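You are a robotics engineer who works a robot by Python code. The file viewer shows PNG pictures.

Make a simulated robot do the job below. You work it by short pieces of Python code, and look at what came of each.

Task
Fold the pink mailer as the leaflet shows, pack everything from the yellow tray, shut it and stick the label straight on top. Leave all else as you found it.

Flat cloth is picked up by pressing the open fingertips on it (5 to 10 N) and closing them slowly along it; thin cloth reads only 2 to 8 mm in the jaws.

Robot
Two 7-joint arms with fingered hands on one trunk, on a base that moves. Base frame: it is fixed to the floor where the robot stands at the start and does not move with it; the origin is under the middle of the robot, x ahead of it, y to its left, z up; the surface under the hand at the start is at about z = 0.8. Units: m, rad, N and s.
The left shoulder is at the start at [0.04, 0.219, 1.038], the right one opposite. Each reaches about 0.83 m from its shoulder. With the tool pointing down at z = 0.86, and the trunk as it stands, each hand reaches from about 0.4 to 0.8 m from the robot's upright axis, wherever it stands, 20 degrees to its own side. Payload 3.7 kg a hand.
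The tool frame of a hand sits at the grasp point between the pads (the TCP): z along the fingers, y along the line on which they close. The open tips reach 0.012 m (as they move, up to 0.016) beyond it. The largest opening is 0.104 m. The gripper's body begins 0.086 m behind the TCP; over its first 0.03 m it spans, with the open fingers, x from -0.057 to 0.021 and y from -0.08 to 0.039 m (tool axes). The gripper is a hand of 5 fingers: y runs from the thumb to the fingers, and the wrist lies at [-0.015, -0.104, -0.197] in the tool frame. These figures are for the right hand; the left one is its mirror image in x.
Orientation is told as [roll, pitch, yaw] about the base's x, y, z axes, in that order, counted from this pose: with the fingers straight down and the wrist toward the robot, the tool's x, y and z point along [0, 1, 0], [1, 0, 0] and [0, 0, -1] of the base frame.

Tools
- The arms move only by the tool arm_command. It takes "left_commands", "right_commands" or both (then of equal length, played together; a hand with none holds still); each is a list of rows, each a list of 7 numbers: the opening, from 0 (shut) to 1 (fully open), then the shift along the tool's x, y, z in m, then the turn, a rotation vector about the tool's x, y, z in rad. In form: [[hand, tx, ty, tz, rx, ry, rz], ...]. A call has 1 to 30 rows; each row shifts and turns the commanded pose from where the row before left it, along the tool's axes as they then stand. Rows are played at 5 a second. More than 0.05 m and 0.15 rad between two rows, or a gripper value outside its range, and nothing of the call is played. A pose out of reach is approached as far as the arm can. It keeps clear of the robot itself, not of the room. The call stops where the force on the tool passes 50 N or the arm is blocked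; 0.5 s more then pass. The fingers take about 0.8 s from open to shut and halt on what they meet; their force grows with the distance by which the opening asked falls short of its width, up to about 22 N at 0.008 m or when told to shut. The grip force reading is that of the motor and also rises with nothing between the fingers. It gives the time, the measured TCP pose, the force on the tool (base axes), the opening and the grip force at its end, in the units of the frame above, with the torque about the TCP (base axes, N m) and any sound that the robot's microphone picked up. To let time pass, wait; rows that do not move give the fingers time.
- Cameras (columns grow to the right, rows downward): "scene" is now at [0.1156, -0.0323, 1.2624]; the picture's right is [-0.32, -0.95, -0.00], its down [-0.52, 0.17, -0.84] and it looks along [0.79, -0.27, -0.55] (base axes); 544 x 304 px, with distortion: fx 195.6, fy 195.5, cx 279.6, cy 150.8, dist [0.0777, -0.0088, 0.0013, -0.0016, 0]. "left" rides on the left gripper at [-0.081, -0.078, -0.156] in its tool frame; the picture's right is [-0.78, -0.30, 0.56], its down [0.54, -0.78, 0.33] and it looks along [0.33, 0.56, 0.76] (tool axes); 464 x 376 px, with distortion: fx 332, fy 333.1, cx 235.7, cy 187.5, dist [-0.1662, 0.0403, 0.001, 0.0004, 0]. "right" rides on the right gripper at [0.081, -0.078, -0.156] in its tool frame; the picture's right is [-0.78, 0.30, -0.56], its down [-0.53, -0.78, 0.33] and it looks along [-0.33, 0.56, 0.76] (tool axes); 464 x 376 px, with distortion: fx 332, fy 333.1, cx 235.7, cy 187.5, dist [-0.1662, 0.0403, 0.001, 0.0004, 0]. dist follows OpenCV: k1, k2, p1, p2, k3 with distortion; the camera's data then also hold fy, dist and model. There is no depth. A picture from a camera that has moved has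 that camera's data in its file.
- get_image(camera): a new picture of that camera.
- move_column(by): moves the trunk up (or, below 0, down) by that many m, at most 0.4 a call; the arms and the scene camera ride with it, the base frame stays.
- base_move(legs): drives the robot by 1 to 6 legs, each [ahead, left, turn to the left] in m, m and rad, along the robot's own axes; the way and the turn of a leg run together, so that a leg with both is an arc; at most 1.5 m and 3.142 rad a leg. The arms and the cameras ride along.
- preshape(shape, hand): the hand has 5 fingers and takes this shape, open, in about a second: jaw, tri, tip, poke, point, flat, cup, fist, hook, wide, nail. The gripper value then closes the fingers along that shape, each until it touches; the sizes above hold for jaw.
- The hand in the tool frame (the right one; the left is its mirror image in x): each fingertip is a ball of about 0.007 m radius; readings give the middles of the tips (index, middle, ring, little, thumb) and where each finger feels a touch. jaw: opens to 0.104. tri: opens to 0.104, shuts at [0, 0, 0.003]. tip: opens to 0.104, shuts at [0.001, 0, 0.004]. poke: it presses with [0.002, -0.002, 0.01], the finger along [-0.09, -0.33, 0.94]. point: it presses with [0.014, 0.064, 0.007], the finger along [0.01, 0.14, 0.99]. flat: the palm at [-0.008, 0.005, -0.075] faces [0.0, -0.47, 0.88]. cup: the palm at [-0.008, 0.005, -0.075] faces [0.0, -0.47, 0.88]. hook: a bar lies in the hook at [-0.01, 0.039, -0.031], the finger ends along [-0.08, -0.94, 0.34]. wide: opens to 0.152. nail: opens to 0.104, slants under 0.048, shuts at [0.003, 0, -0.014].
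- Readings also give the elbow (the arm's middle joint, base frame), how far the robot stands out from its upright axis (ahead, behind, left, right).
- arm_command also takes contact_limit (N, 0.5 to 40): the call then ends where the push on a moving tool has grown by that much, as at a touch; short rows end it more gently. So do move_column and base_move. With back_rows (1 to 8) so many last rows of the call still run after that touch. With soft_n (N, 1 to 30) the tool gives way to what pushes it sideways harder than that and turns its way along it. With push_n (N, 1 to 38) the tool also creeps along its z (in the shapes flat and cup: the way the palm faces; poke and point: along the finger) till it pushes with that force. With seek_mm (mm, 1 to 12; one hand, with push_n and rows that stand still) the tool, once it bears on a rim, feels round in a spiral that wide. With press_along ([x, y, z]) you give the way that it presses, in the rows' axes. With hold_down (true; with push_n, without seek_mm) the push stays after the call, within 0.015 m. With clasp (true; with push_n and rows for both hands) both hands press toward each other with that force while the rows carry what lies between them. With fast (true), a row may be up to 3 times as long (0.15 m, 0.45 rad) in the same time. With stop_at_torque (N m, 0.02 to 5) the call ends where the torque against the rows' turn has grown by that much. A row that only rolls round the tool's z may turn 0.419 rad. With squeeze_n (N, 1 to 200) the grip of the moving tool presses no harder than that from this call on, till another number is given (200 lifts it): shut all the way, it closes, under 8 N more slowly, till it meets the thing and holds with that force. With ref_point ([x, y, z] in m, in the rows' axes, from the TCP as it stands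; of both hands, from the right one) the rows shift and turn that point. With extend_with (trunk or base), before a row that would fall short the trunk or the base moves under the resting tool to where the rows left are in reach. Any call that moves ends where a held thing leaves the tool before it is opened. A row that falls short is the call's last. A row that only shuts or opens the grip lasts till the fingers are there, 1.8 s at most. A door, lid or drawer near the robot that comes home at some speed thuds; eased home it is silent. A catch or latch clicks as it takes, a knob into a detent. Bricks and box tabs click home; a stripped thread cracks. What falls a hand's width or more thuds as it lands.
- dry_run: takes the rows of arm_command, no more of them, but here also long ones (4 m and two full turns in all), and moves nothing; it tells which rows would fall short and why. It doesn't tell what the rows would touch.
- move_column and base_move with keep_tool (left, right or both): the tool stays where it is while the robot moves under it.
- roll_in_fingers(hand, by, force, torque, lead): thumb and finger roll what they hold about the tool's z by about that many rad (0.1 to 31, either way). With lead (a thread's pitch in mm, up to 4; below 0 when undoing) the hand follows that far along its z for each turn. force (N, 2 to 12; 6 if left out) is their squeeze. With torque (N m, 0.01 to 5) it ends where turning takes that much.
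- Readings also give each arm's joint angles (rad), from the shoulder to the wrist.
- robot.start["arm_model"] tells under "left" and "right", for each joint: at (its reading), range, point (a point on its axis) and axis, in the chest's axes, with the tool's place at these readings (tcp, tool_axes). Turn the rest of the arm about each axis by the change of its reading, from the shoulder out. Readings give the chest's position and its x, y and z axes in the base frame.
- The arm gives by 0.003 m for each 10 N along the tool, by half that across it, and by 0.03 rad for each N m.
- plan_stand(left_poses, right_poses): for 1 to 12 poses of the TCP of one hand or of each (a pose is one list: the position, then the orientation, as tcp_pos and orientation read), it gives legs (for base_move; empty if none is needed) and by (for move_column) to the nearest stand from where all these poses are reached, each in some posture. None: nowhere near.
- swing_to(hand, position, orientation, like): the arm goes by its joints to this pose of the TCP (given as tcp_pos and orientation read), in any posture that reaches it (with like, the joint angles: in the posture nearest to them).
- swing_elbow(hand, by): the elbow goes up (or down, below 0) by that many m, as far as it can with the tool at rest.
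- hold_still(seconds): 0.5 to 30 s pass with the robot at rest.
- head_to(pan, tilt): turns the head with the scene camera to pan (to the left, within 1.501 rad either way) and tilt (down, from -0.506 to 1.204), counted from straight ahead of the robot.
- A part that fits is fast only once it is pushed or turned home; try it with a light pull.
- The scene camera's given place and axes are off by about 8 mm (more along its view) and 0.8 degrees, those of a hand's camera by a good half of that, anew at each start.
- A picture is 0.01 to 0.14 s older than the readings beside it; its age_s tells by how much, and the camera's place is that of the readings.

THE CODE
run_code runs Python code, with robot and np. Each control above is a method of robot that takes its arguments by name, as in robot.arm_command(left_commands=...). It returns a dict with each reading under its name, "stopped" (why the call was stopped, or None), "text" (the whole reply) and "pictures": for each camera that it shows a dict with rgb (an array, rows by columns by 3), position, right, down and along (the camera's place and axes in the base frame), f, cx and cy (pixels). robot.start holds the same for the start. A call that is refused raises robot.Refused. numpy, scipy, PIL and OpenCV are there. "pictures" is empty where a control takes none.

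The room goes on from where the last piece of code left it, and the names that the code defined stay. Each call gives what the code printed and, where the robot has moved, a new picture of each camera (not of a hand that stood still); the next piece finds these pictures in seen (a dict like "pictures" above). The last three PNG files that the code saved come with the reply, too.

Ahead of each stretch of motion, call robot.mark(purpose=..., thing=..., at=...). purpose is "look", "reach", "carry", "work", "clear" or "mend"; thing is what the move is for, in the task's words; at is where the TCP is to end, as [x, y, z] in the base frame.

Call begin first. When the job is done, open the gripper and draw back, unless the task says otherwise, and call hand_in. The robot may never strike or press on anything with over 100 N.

Request:
begin()

```text
The code runs in /workdir/runs/start0.
t: 0.0
left_tcp_pos: [0.4512, 0.1274, 0.9174]
left_orientation: [0.0, 0.001, -0.001]
left_force: [-0.7, 0.7, 0.6]
left_torque: [0.0, -0.04, 0.0]
left_grip_width: 0.1037
left_finger_force: 0.0
left_shape: jaw
left_fingertips: [[-0.0044, 0.0582, 0.0034], [0.0114, 0.0586, 0.0039], [0.0273, 0.0606, 0.0004], [0.0421, 0.0573, -0.0189], [0.0007, -0.0596, 0.0016]]
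left_joint angles: [1.183, 0.572, -0.817, 2.152, 0.859, -1.988, 1.089]
left_elbow: [0.2993, 0.3802, 0.9463]
right_tcp_pos: [0.5054, -0.2905, 0.9687]
right_orientation: [0.002, 0.002, 0.0]
right_force: [-0.7, 0.1, 0.4]
right_torque: [-0.02, -0.01, -0.02]
right_grip_width: 0.1036
right_finger_force: 0.1
right_shape: jaw
right_fingertips: [[0.0062, 0.058, 0.0026], [-0.0109, 0.0589, 0.0036], [-0.0278, 0.0594, -0.0006], [-0.0433, 0.0564, -0.0192], [0.0006, -0.0587, 0.0018]]
right_joint angles: [1.265, 0.953, -0.709, 1.885, 1.103, -1.726, 0.667]
right_elbow: [0.2287, -0.4721, 0.9932]
trunk travel left (down, up): [-0.275, 0.196]
robot x, y, heading: [0.0005, -0.0001, 0.0]
stands out: [0.582, 0.409, 0.454, 0.55]
chest position: [0.0019, -0.0005, 1.0371]
chest axes: [[1.0, 0.0, -0.0016], [0.0, 1.0, 0.0007], [0.0016, -0.0007, 1.0]]
head pan, tilt: [-0.323, 0.579]
at 0 s; pictures: scene, right, left
```

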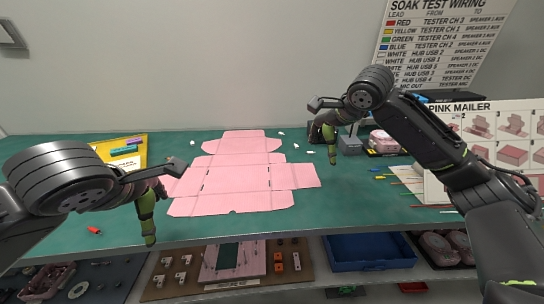

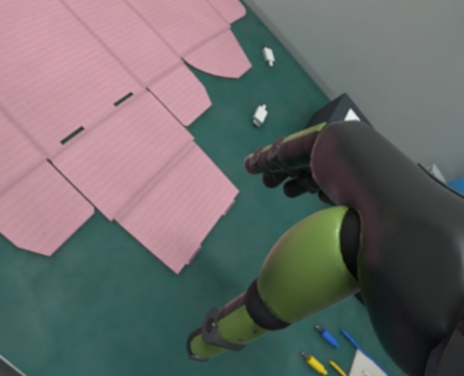

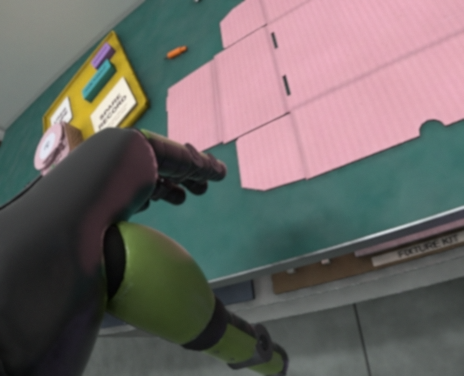

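```python
import cv2, json
from PIL import Image
print(robot.start.keys())
P=robot.start['pictures']
for k,v in P.items():
    print(k,{a:(b if a!='rgb' else b.shape) for a,b in v.items()})
def up(p,name,s=3,box=None):
    im=p['rgb'] if isinstance(p,dict) else p
    if box: im=im[box[1]:box[3],box[0]:box[2]]
    im=cv2.resize(np.ascontiguousarray(im),None,fx=s,fy=s,interpolation=cv2.INTER_CUBIC)
    Image.fromarray(im).save(name)
up(P['scene'],'a.png',3)
up(P['scene'],'b.png',8,(400,80,544,220))
print(robot.start['arm_model'])
print([m for m in dir(robot) if not m.startswith('_')])
```

```text
dict_keys(['stopped', 'text', 't', 'left_tcp_pos', 'left_orientation', 'left_force', 'left_torque', 'left_grip_width', 'left_finger_force', 'left_shape', 'left_fingertips', 'left_joint angles', 'left_elbow', 'right_tcp_pos', 'right_orientation', 'right_force', 'right_torque', 'right_grip_width', 'right_finger_force', 'right_shape', 'right_fingertips', 'right_joint angles', 'right_elbow', 'trunk travel left (down, up)', 'robot x, y, heading', 'stands out', 'chest position', 'chest axes', 'head pan, tilt', 'pictures', 'arm_model'])
scene {'position': array([ 0.1156, -0.0323,  1.2624]), 'right': array([-3.177e-01, -9.482e-01, -2.000e-04]), 'down': array([-0.5208,  0.1746, -0.8356]), 'along': array([ 0.7924, -0.2654, -0.5493]), 'f': 195.6, 'cx': 279.6, 'cy': 150.8, 'fy': 195.5, 'dist': array([ 0.0777, -0.0088,  0.0013, -0.0016,  0.    ]), 'model': 'radial', 'age_s': 0.021, 'rgb': (304, 544, 3)}
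right {'position': array([ 0.429 , -0.2092,  1.1237]), 'right': array([ 0.2957, -0.777 ,  0.5557]), 'down': array([-0.7763, -0.5345, -0.3341]), 'along': array([ 0.5566, -0.3326, -0.7613]), 'f': 332.0, 'cx': 235.7, 'cy': 187.5, 'fy': 333.1, 'dist': array([-0.1662,  0.0403,  0.001 ,  0.0004,  0.    ]), 'model': 'radial', 'age_s': 0.028, 'rgb': (376, 464, 3)}
left {'position': array([0.3744, 0.0466, 1.0735]), 'right': array([-0.2968, -0.7758, -0.5568]), 'down': array([-0.7775,  0.5349, -0.3308]), 'along': array([ 0.5544,  0.3348, -0.762 ]), 'f': 332.0, 'cx': 235.7, 'cy': 187.5, 'fy': 333.1, 'dist': array([-0.1662,  0.0403,  0.001 ,  0.0004,  0.    ]), 'model': 'radial', 'age_s': 0.024, 'rgb': (376, 464, 3)}
{'left': {'at': [1.18351, 0.57264, -0.81751, 2.15251, 0.85818, -1.98845, 1.08891], 'range': [[-1.15192, 2.96706], [-0.40143, 2.56563], [-2.56563, 2.56563], [0.03491, 2.51327], [-2.86234, 2.86234], [-2.00713, 2.00713], [-3.00197, 3.00197]], 'point': [[0.0383, 0.1514, 0.0005], [0.0383, 0.2199, 0.0005], [0.1124, 0.2714, -0.0296], [0.2978, 0.3794, -0.0902], [0.3264, 0.3059, -0.0358], [0.3449, 0.1447, 0.0796], [0.3781, 0.1447, 0.0357]], 'axis': [[0.0, -1.0, 0.0007], [0.3761, 0.0007, 0.9266], [-0.7788, -0.5416, 0.3165], [0.0691, -0.5756, -0.8148], [-0.0931, 0.8095, -0.5797], [-0.7064, -0.464, -0.5345], [-0.6036, 0.0006, 0.7973]], 'slides': [False, False, False, False, False, False, False], 'tcp': [0.4498, 0.1296, -0.1174], 'tool_axes': [[-0.0001, 1.0, -0.0008], [1.0, 0.0001, 0.0023], [0.0023, -0.0008, -1.0]]}, 'right': {'at': [1.26554, 0.95365, -0.70808, 1.88496, 1.10322, -1.72543, 0.66619], 'range': [[-1.15192, 2.96706], [-0.40143, 2.56563], [-2.56563, 2.56563], [0.03491, 2.51327], [-2.86234, 2.86234], [-2.00713, 2.00713], [-3.00197, 3.00197]], 'point': [[0.0383, -0.1499, 0.0008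], [0.0383, -0.2184, 0.0008], [0.0909, -0.296, -0.0156], [0.2281, -0.4696, -0.0426], [0.2925, -0.4255, 0.0131], [0.3974, -0.304, 0.1308], [0.4306, -0.304, 0.087]], 'axis': [[0.0, -1.0, 0.0007], [-0.2991, -0.0007, -0.9542], [0.5523, -0.8156, -0.1725], [-0.3965, -0.439, 0.8062], [0.5268, 0.6104, 0.5915], [0.4924, -0.7864, 0.3731], [0.6034, -0.0005, -0.7974]], 'slides': [False, False, False, False, False, False, False], 'tcp': [0.5023, -0.2891, -0.0662], 'tool_axes': [[0.0005, 1.0, -0.0002], [1.0, -0.0005, 0.002], [0.002, -0.0002, -1.0]]}}
['Refused', 'start']
at 0 s; pictures: a.png, b.png
```

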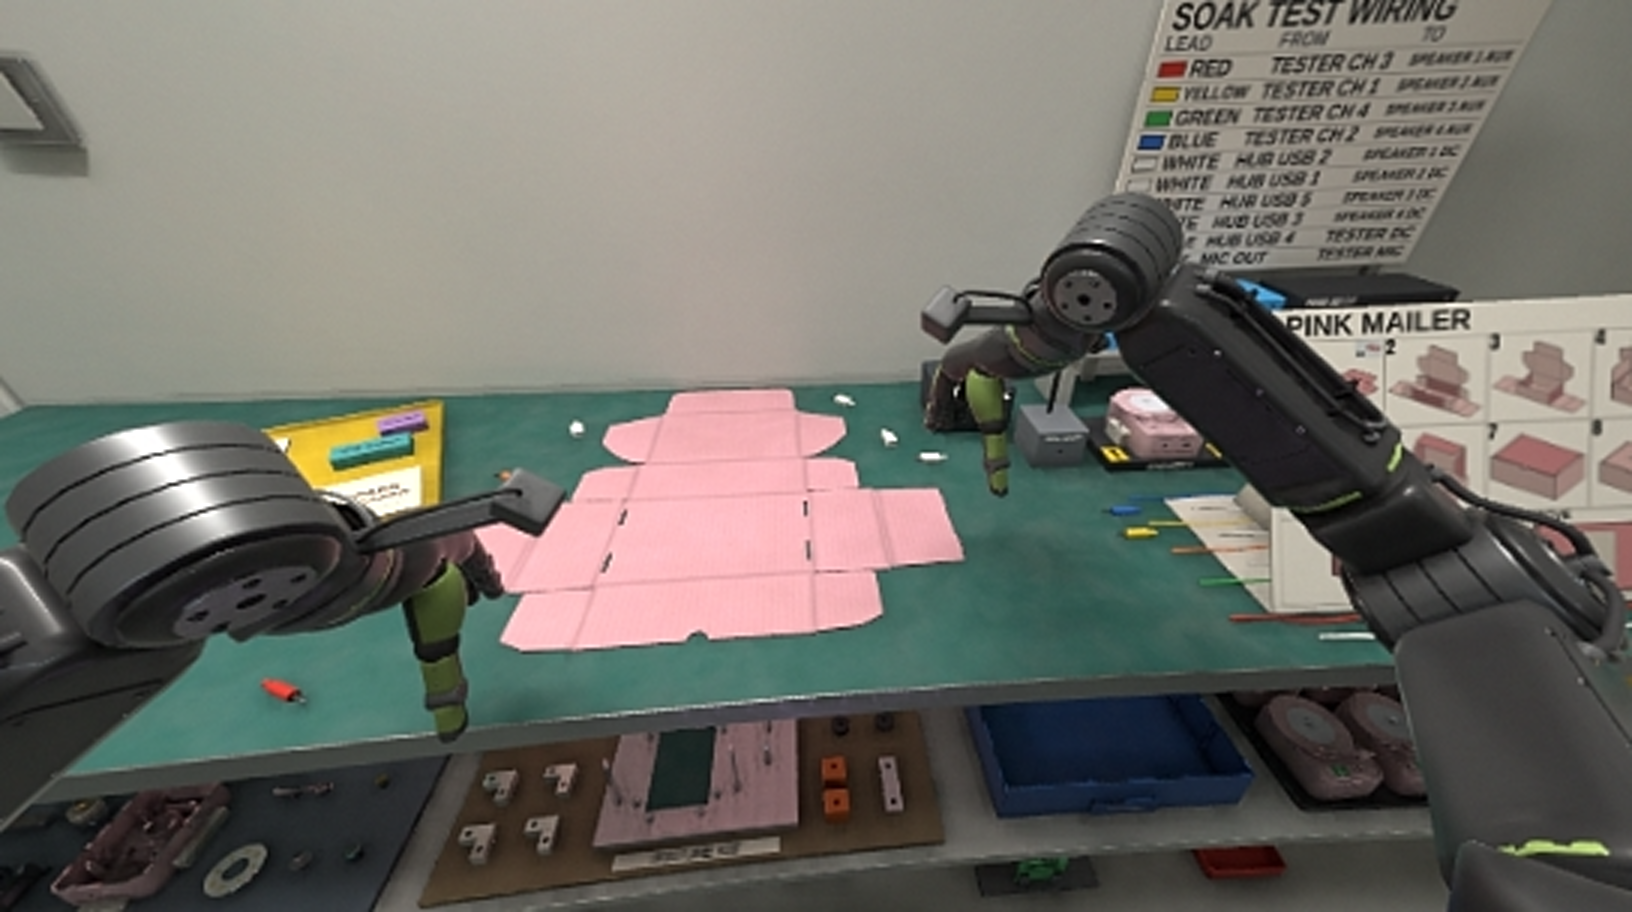

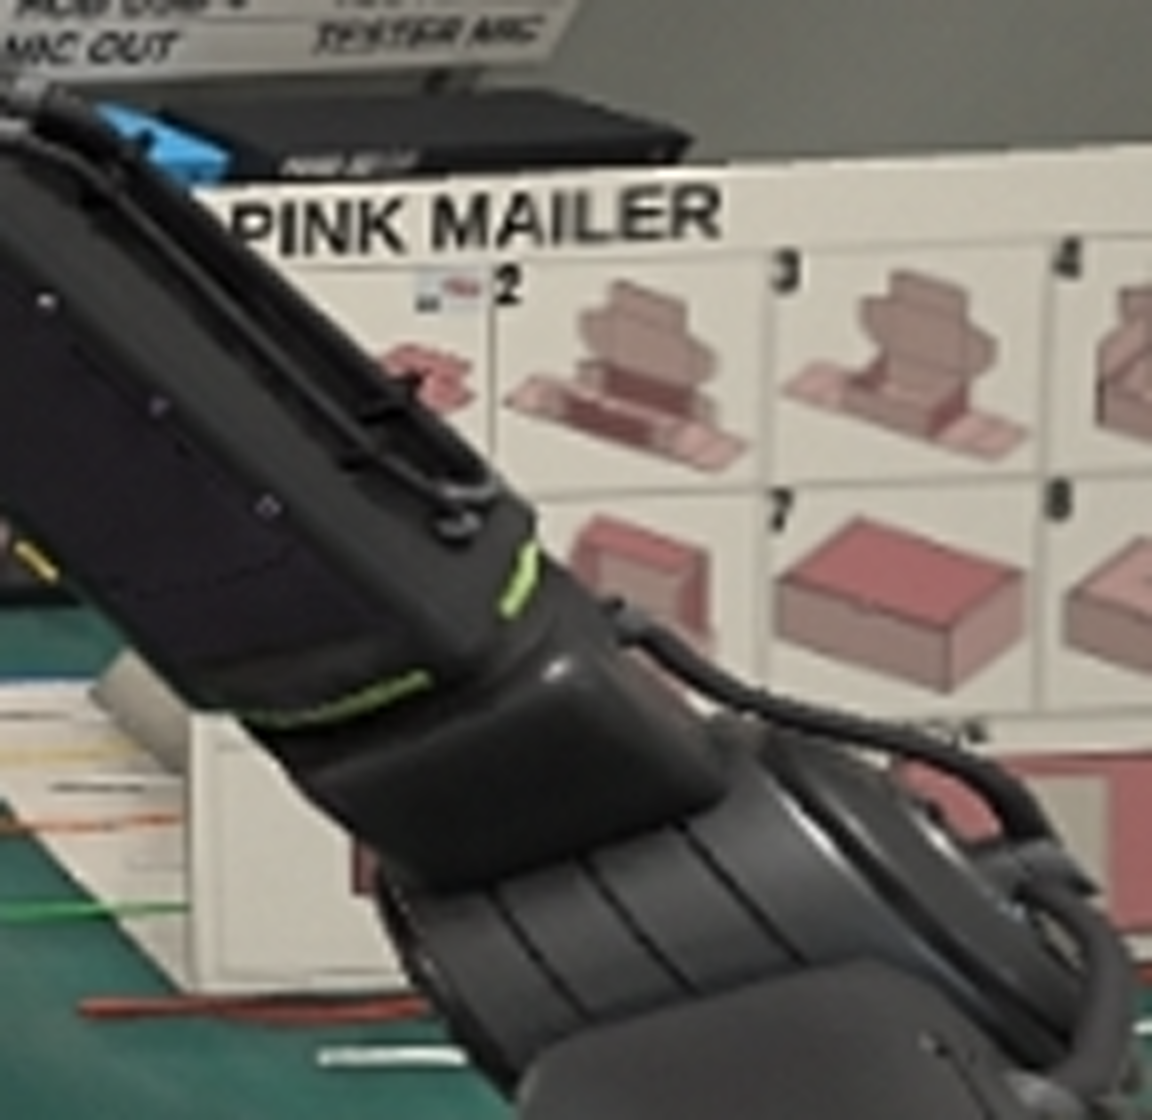

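```python
from scipy.spatial.transform import Rotation as Rot
np.set_printoptions(precision=4,suppress=True,linewidth=160)
def KD(p):
    return np.array([[p['f'],0,p['cx']],[0,p.get('fy',p['f']),p['cy']],[0,0,1.]]),np.array(p['dist'],float)
def RC(p):
    R=np.array([p['right'],p['down'],p['along']],float)
    u,s,vt=np.linalg.svd(R); return u@vt
def ray(p,uv):
    K,D=KD(p); uv=np.array(uv,float).reshape(-1,1,2)
    n=cv2.undistortPointsIter(uv,K,D,None,None,(3,100,1e-9)).reshape(-1,2)
    d=np.c_[n,np.ones(len(n))]@RC(p)
    return d/np.linalg.norm(d,axis=1)[:,None]
def onz(p,uv,z=0.8):
    d=ray(p,uv); o=np.array(p['position']); t=(z-o[2])/d[:,2]
    return o+d*t[:,None]
def proj(p,X):
    K,D=KD(p); X=np.array(X,float).reshape(-1,3)
    c=(X-np.array(p['position']))@RC(p).T
    x=c[:,0]/c[:,2]; y=c[:,1]/c[:,2]; r2=x*x+y*y
    k1,k2,p1,p2,k3=D
    f=1+k1*r2+k2*r2**2+k3*r2**3
    xd=x*f+2*p1*x*y+p2*(r2+2*x*x); yd=y*f+p1*(r2+2*y*y)+2*p2*x*y
    uv=np.c_[K[0,0]*xd+K[0,2],K[1,1]*yd+K[1,2]]
    uv[(c[:,2]<=0.01)|(r2>4.5)]=-1e4
    return uv
def ortho(p,xr,yr,z=0.8,res=0.001):
    xs=np.arange(xr[1],xr[0],-res); ys=np.arange(yr[1],yr[0],-res)
    X,Y=np.meshgrid(xs,ys,indexing='ij')
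    uv=proj(p,np.c_[X.ravel(),Y.ravel(),np.full(X.size,z)]).reshape(X.shape+(2,)).astype(np.float32)
    return cv2.remap(np.ascontiguousarray(p['rgb']),uv[...,0],uv[...,1],cv2.INTER_CUBIC)
def grid(im,xr,yr,res,step=0.05):
    im=im.copy()
    for x in np.arange(np.ceil(xr[0]/step)*step,xr[1],step):
        r=int(round((xr[1]-x)/res)); cv2.line(im,(0,r),(12,r),(255,255,0),1); cv2.putText(im,'%.2f'%x,(14,r+4),0,0.4,(255,255,0),1)
        for y in np.arange(np.ceil(yr[0]/step)*step,yr[1],step):
            c=int(round((yr[1]-y)/res)); cv2.circle(im,(c,r),1,(0,0,255),-1)
    for y in np.arange(np.ceil(yr[0]/step)*step,yr[1],step):
        c=int(round((yr[1]-y)/res)); cv2.putText(im,'%.2f'%y,(c-14,12),0,0.4,(255,255,0),1)
    return im
xr=(0.3,1.0);yr=(-0.6,0.5)
for k,n in (('scene','a'),('right','b'),('left','c')):
    Image.fromarray(grid(ortho(P[k],xr,yr,0.8,0.0008),xr,yr,0.0008)).save(n+'.png')
```

```text
at 0 s; pictures: a.png, b.png, c.png
```

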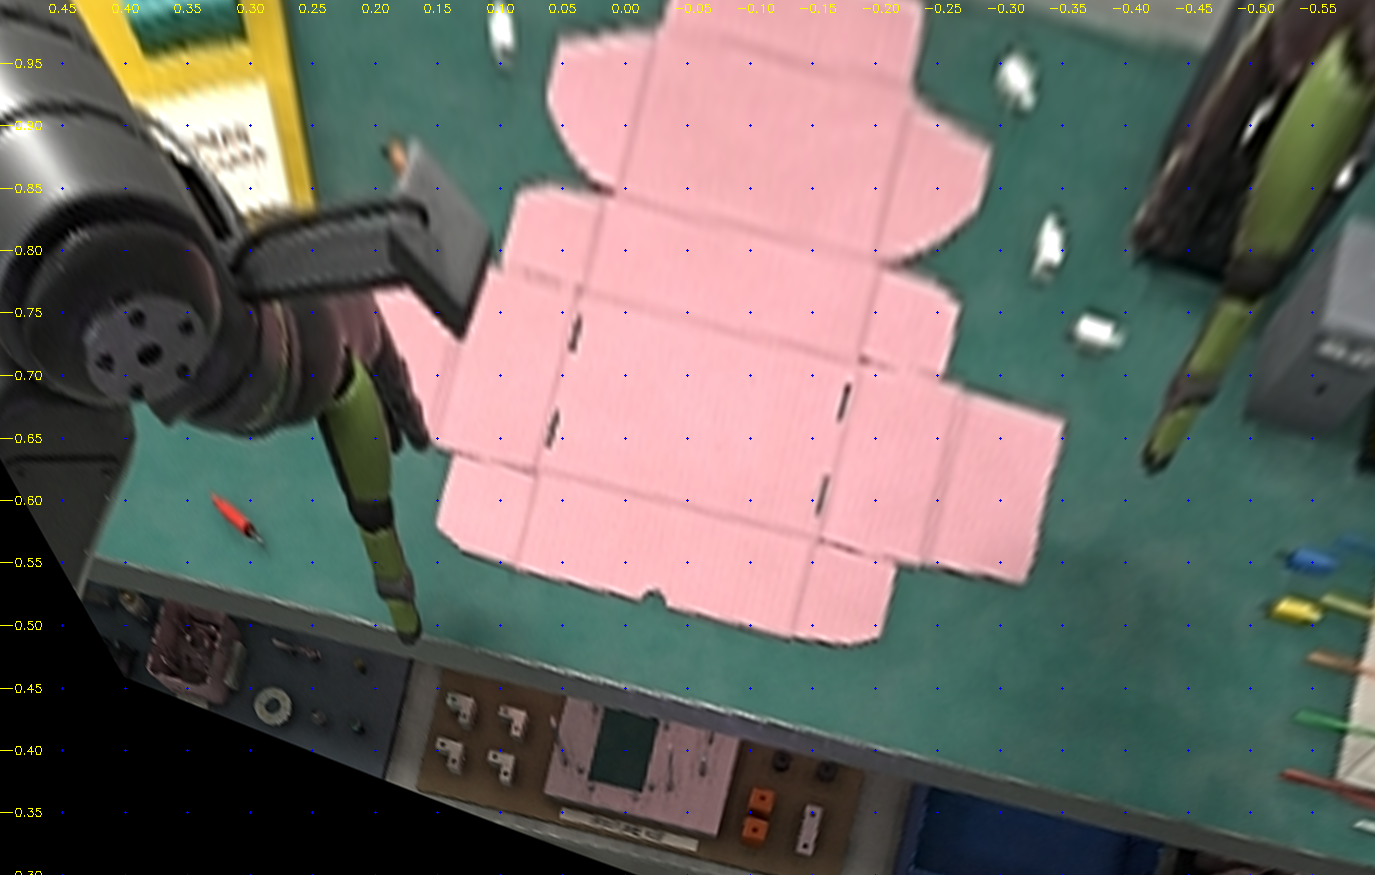

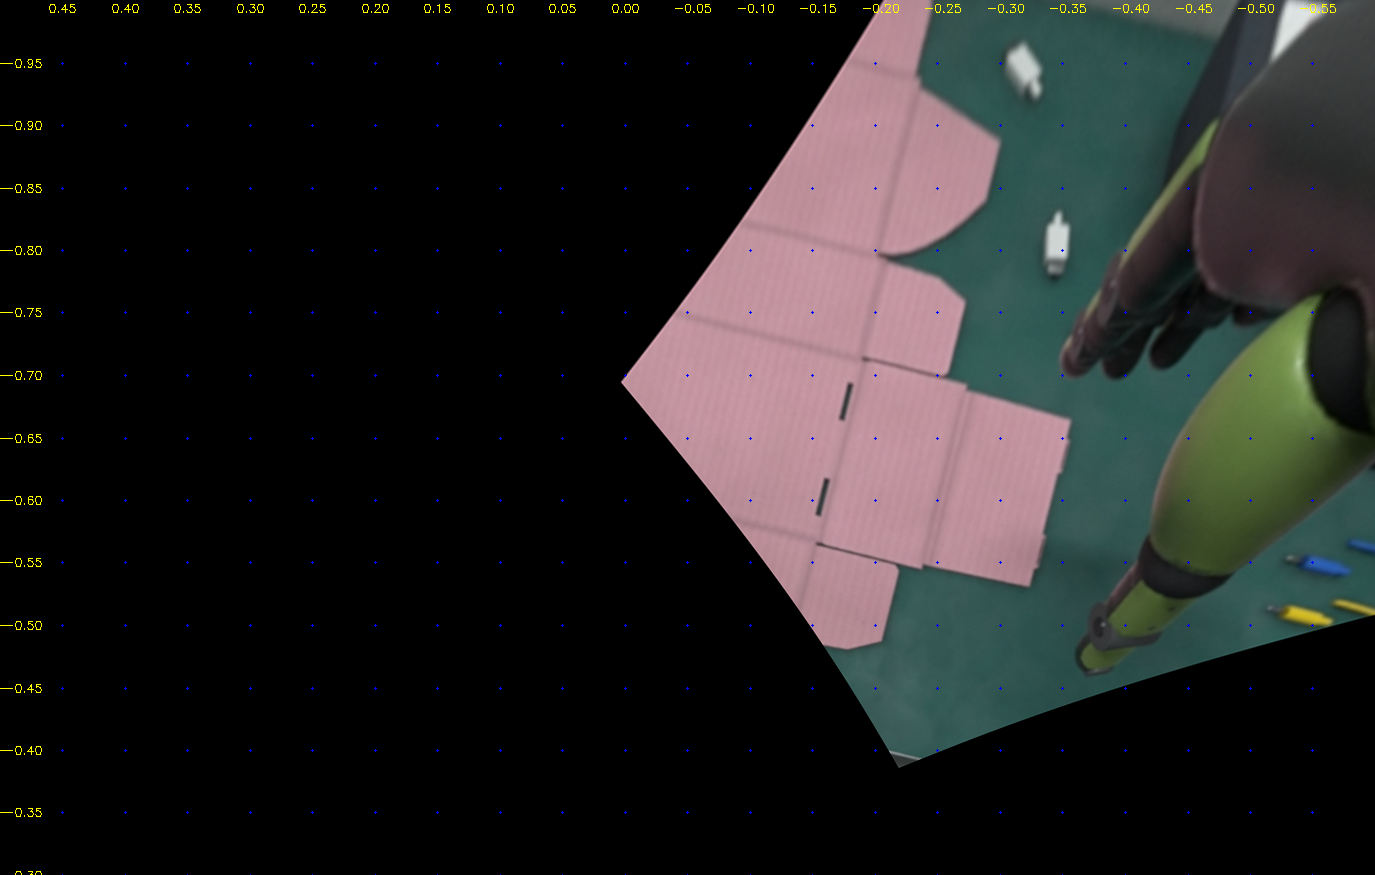

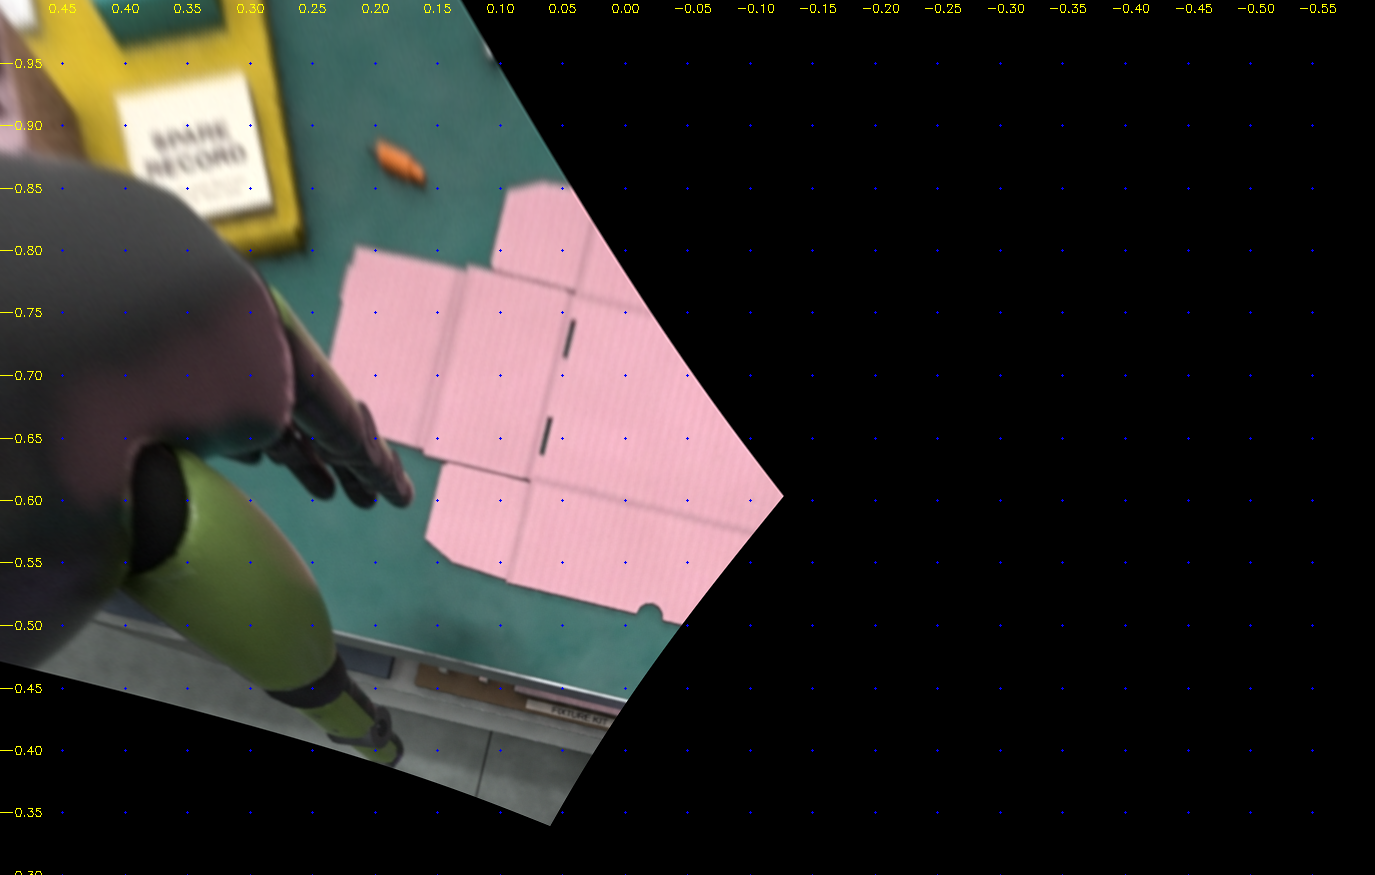

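```python
robot.mark(purpose='look',thing='leaflet',at=[0.505,-0.29,0.969])
r=robot.head_to(pan=-1.0,tilt=0.45)
print(r['text'])
s=robot.get_image(camera='scene')['pictures']['scene']
up(s,'a.png',3)
```

```text
t: 1.4
left_tcp_pos: [0.4512, 0.127, 0.9175]
left_orientation: [0.002, 0.001, -0.001]
left_force: [-0.3, -0.2, 0.2]
left_torque: [-0.01, 0.0, 0.0]
left_grip_width: 0.1037
left_finger_force: 0.0
left_shape: jaw
left_fingertips: [[-0.0044, 0.0582, 0.0034], [0.0114, 0.0586, 0.0039], [0.0273, 0.0606, 0.0004], [0.0421, 0.0573, -0.0189], [0.0007, -0.0596, 0.0016]]
left_joint angles: [1.185, 0.571, -0.819, 2.15, 0.859, -1.99, 1.089]
left_elbow: [0.2978, 0.38, 0.9478]
right_tcp_pos: [0.5054, -0.291, 0.9684]
right_orientation: [0.002, 0.002, 0.0]
right_force: [0.4, 0.0, 0.3]
right_torque: [0.02, -0.01, 0.02]
right_grip_width: 0.1036
right_finger_force: 0.1
right_shape: jaw
right_fingertips: [[0.0062, 0.058, 0.0026], [-0.0109, 0.0589, 0.0036], [-0.0278, 0.0594, -0.0006], [-0.0433, 0.0564, -0.0192], [0.0006, -0.0587, 0.0018]]
right_joint angles: [1.265, 0.955, -0.709, 1.883, 1.105, -1.724, 0.665]
right_elbow: [0.2287, -0.4721, 0.9932]
trunk travel left (down, up): [-0.275, 0.196]
robot x, y, heading: [0.0005, -0.0001, 0.0]
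stands out: [0.582, 0.409, 0.453, 0.55]
chest position: [0.0019, -0.0005, 1.0371]
chest axes: [[1.0, 0.0, -0.0016], [0.0, 1.0, 0.0008], [0.0016, -0.0008, 1.0]]
head pan, tilt: [-1.0, 0.45]
at 1 s; pictures: scene, a.png
```

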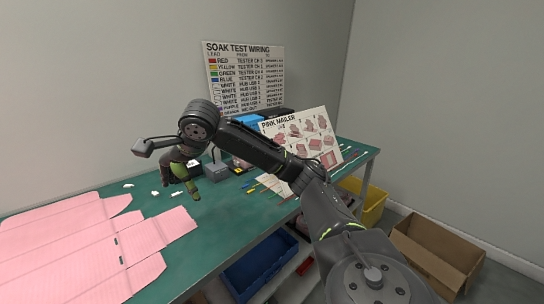

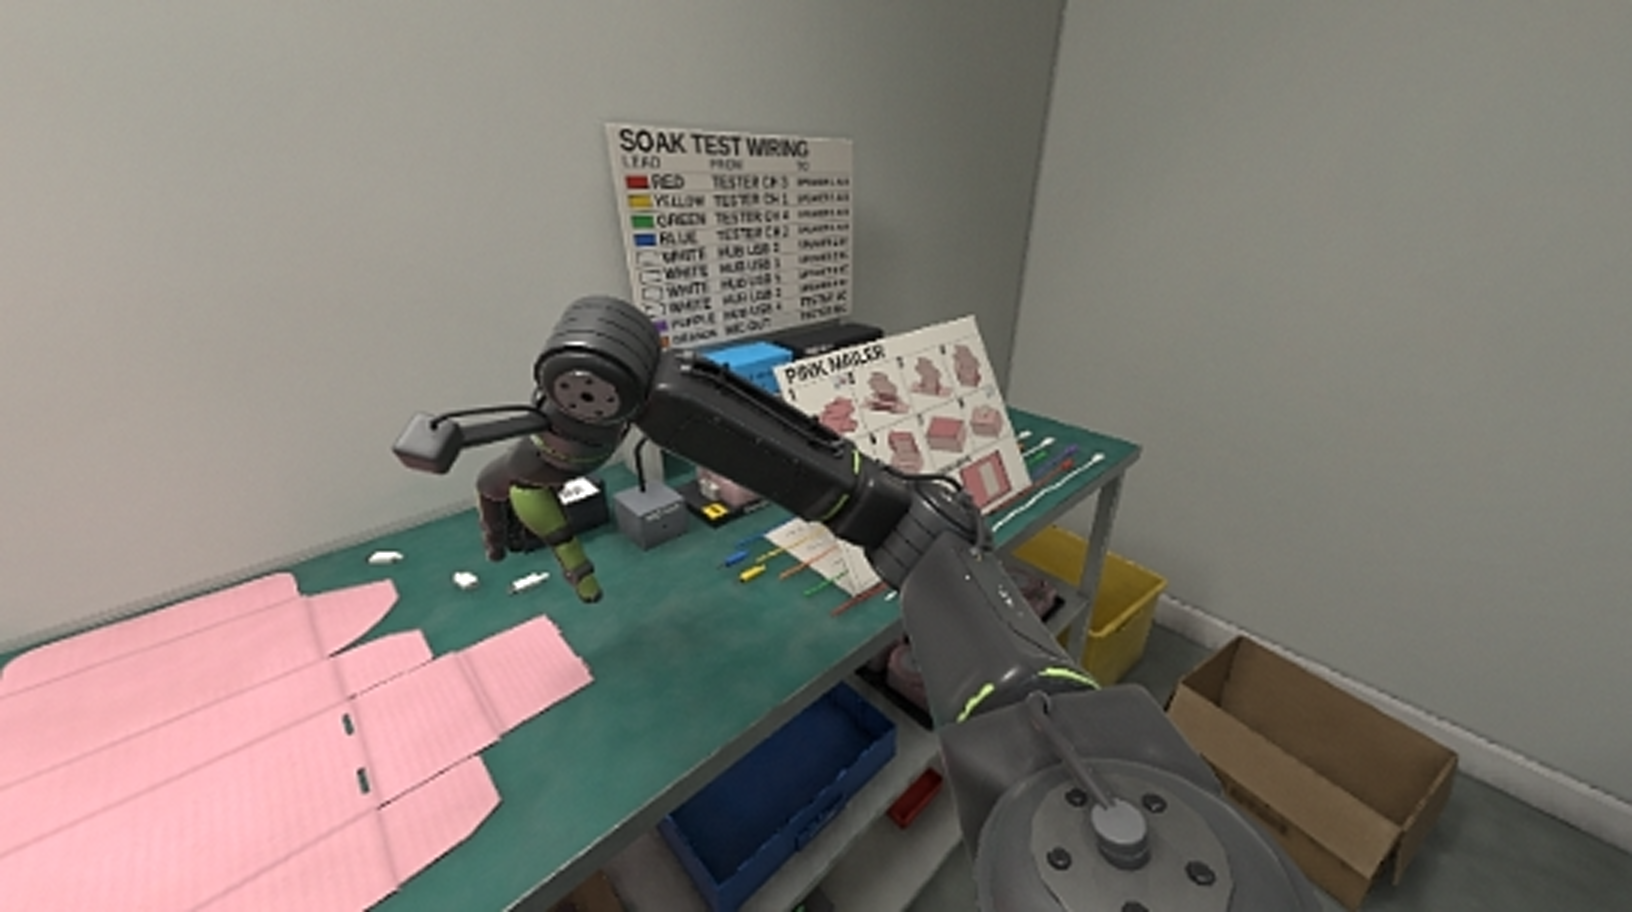

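```python
S_right=s
up(s,'b.png',10,(250,100,350,185))
robot.mark(purpose='look',thing='yellow tray',at=[0.451,0.127,0.917])
r=robot.head_to(pan=0.35,tilt=0.55)
s=robot.get_image(camera='scene')['pictures']['scene']; S_left=s
up(s,'a.png',3)
up(P['left'],'c.png',6,(20,20,200,190))
```

```text
at 3 s; pictures: scene, b.png, a.png, c.png
```

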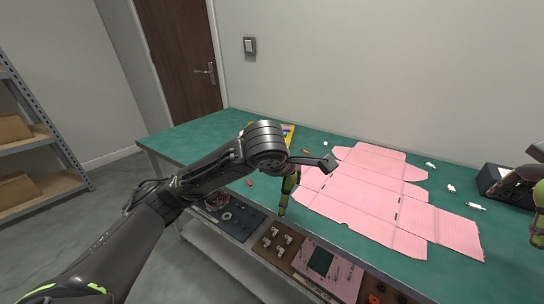

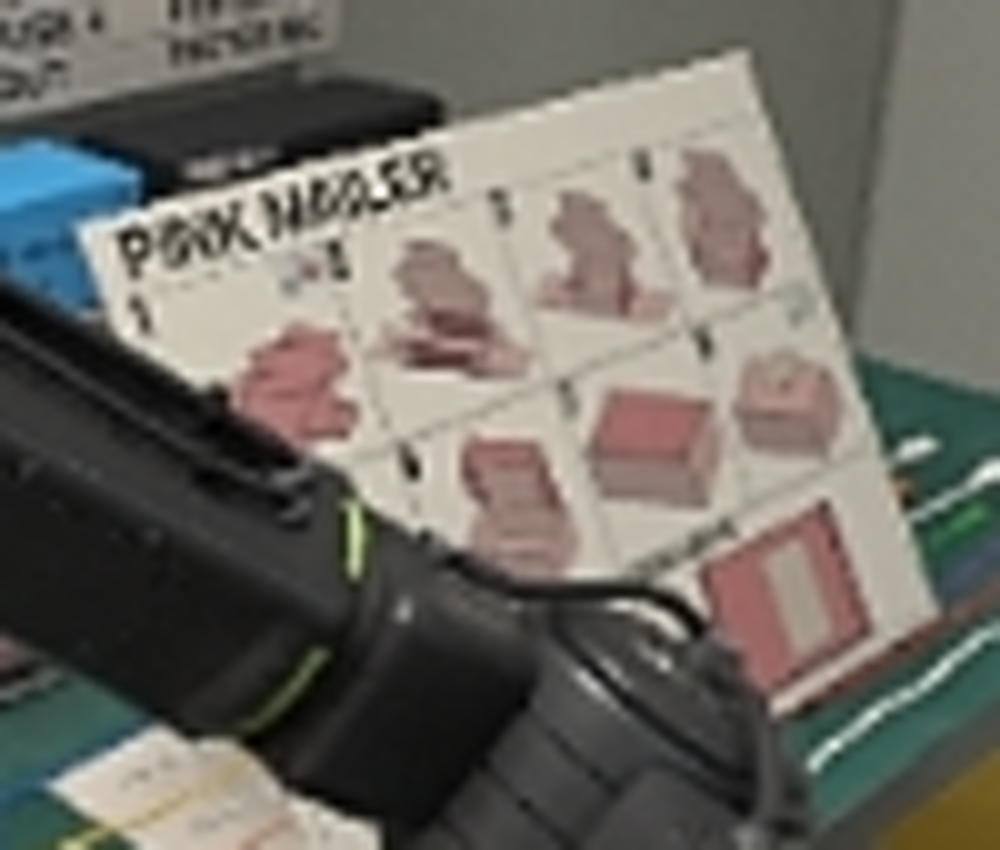

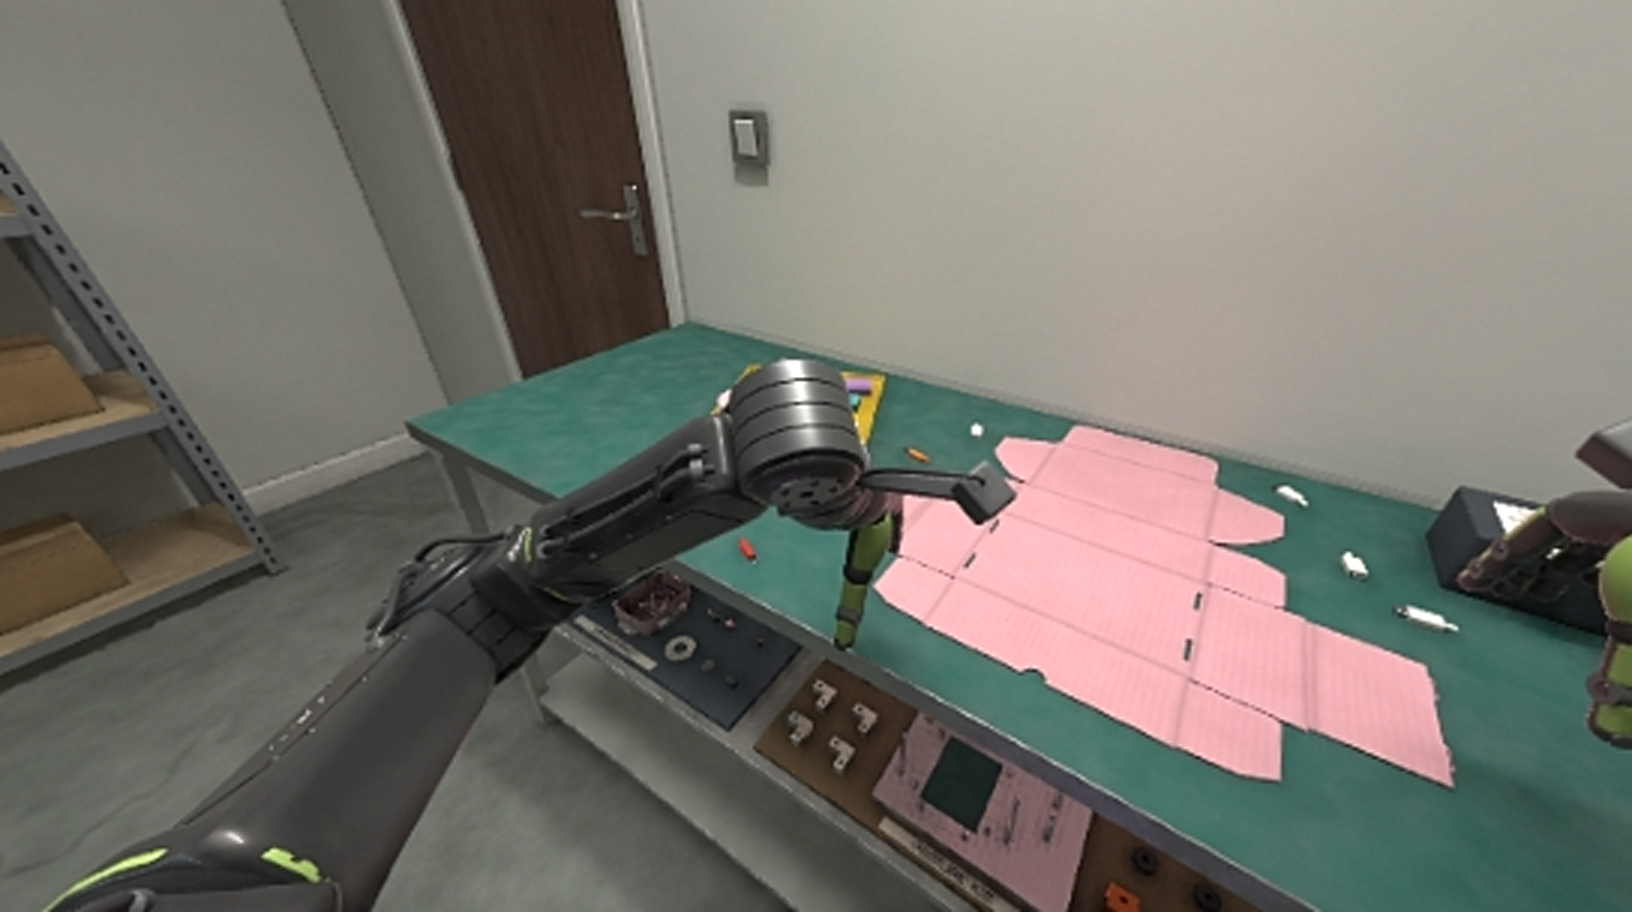

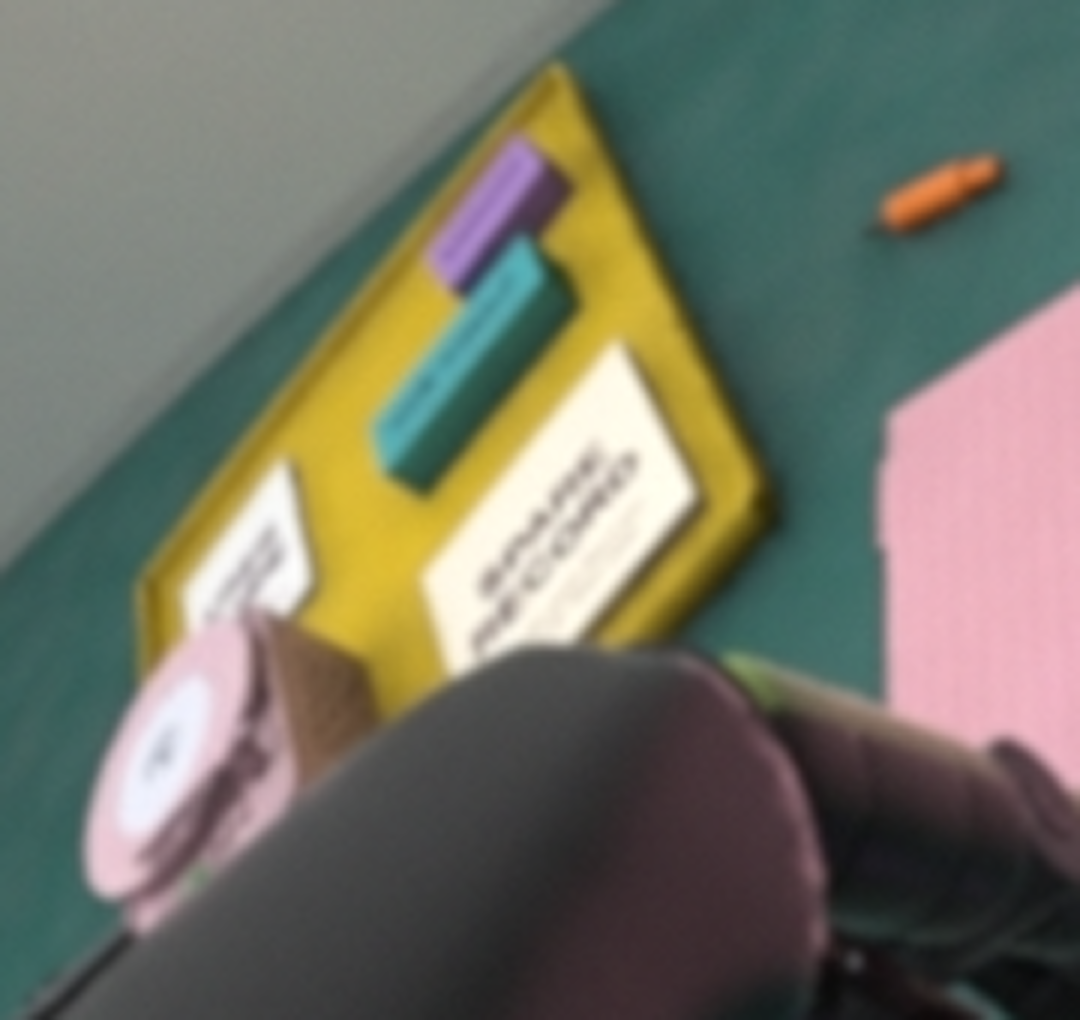

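```python
print(onz(P['scene'],[[423.7,203.5]]),onz(S_right,[[344,161.5],[285.5,198.5]]))
print(ray(S_right,[[257.5,122],[324.5,105]]),S_right['position'])
xr=(-0.1,1.4);yr=(-1.4,1.1)
Image.fromarray(grid(ortho(S_right,xr,yr,0.8,0.0016),xr,yr,0.0016,0.1)).save('a.png')
Image.fromarray(grid(ortho(S_left,xr,yr,0.8,0.0016),xr,yr,0.0016,0.1)).save('b.png')
```

```text
[[ 0.3768 -0.5717  0.8   ]] [[ 0.2701 -0.9829  0.8   ]
 [ 0.3692 -0.5839  0.8   ]]
[[ 0.6044 -0.7383 -0.2995]
 [ 0.3309 -0.9187 -0.2159]] [ 0.077  -0.0867  1.2756]
at 3 s; pictures: a.png, b.png
```

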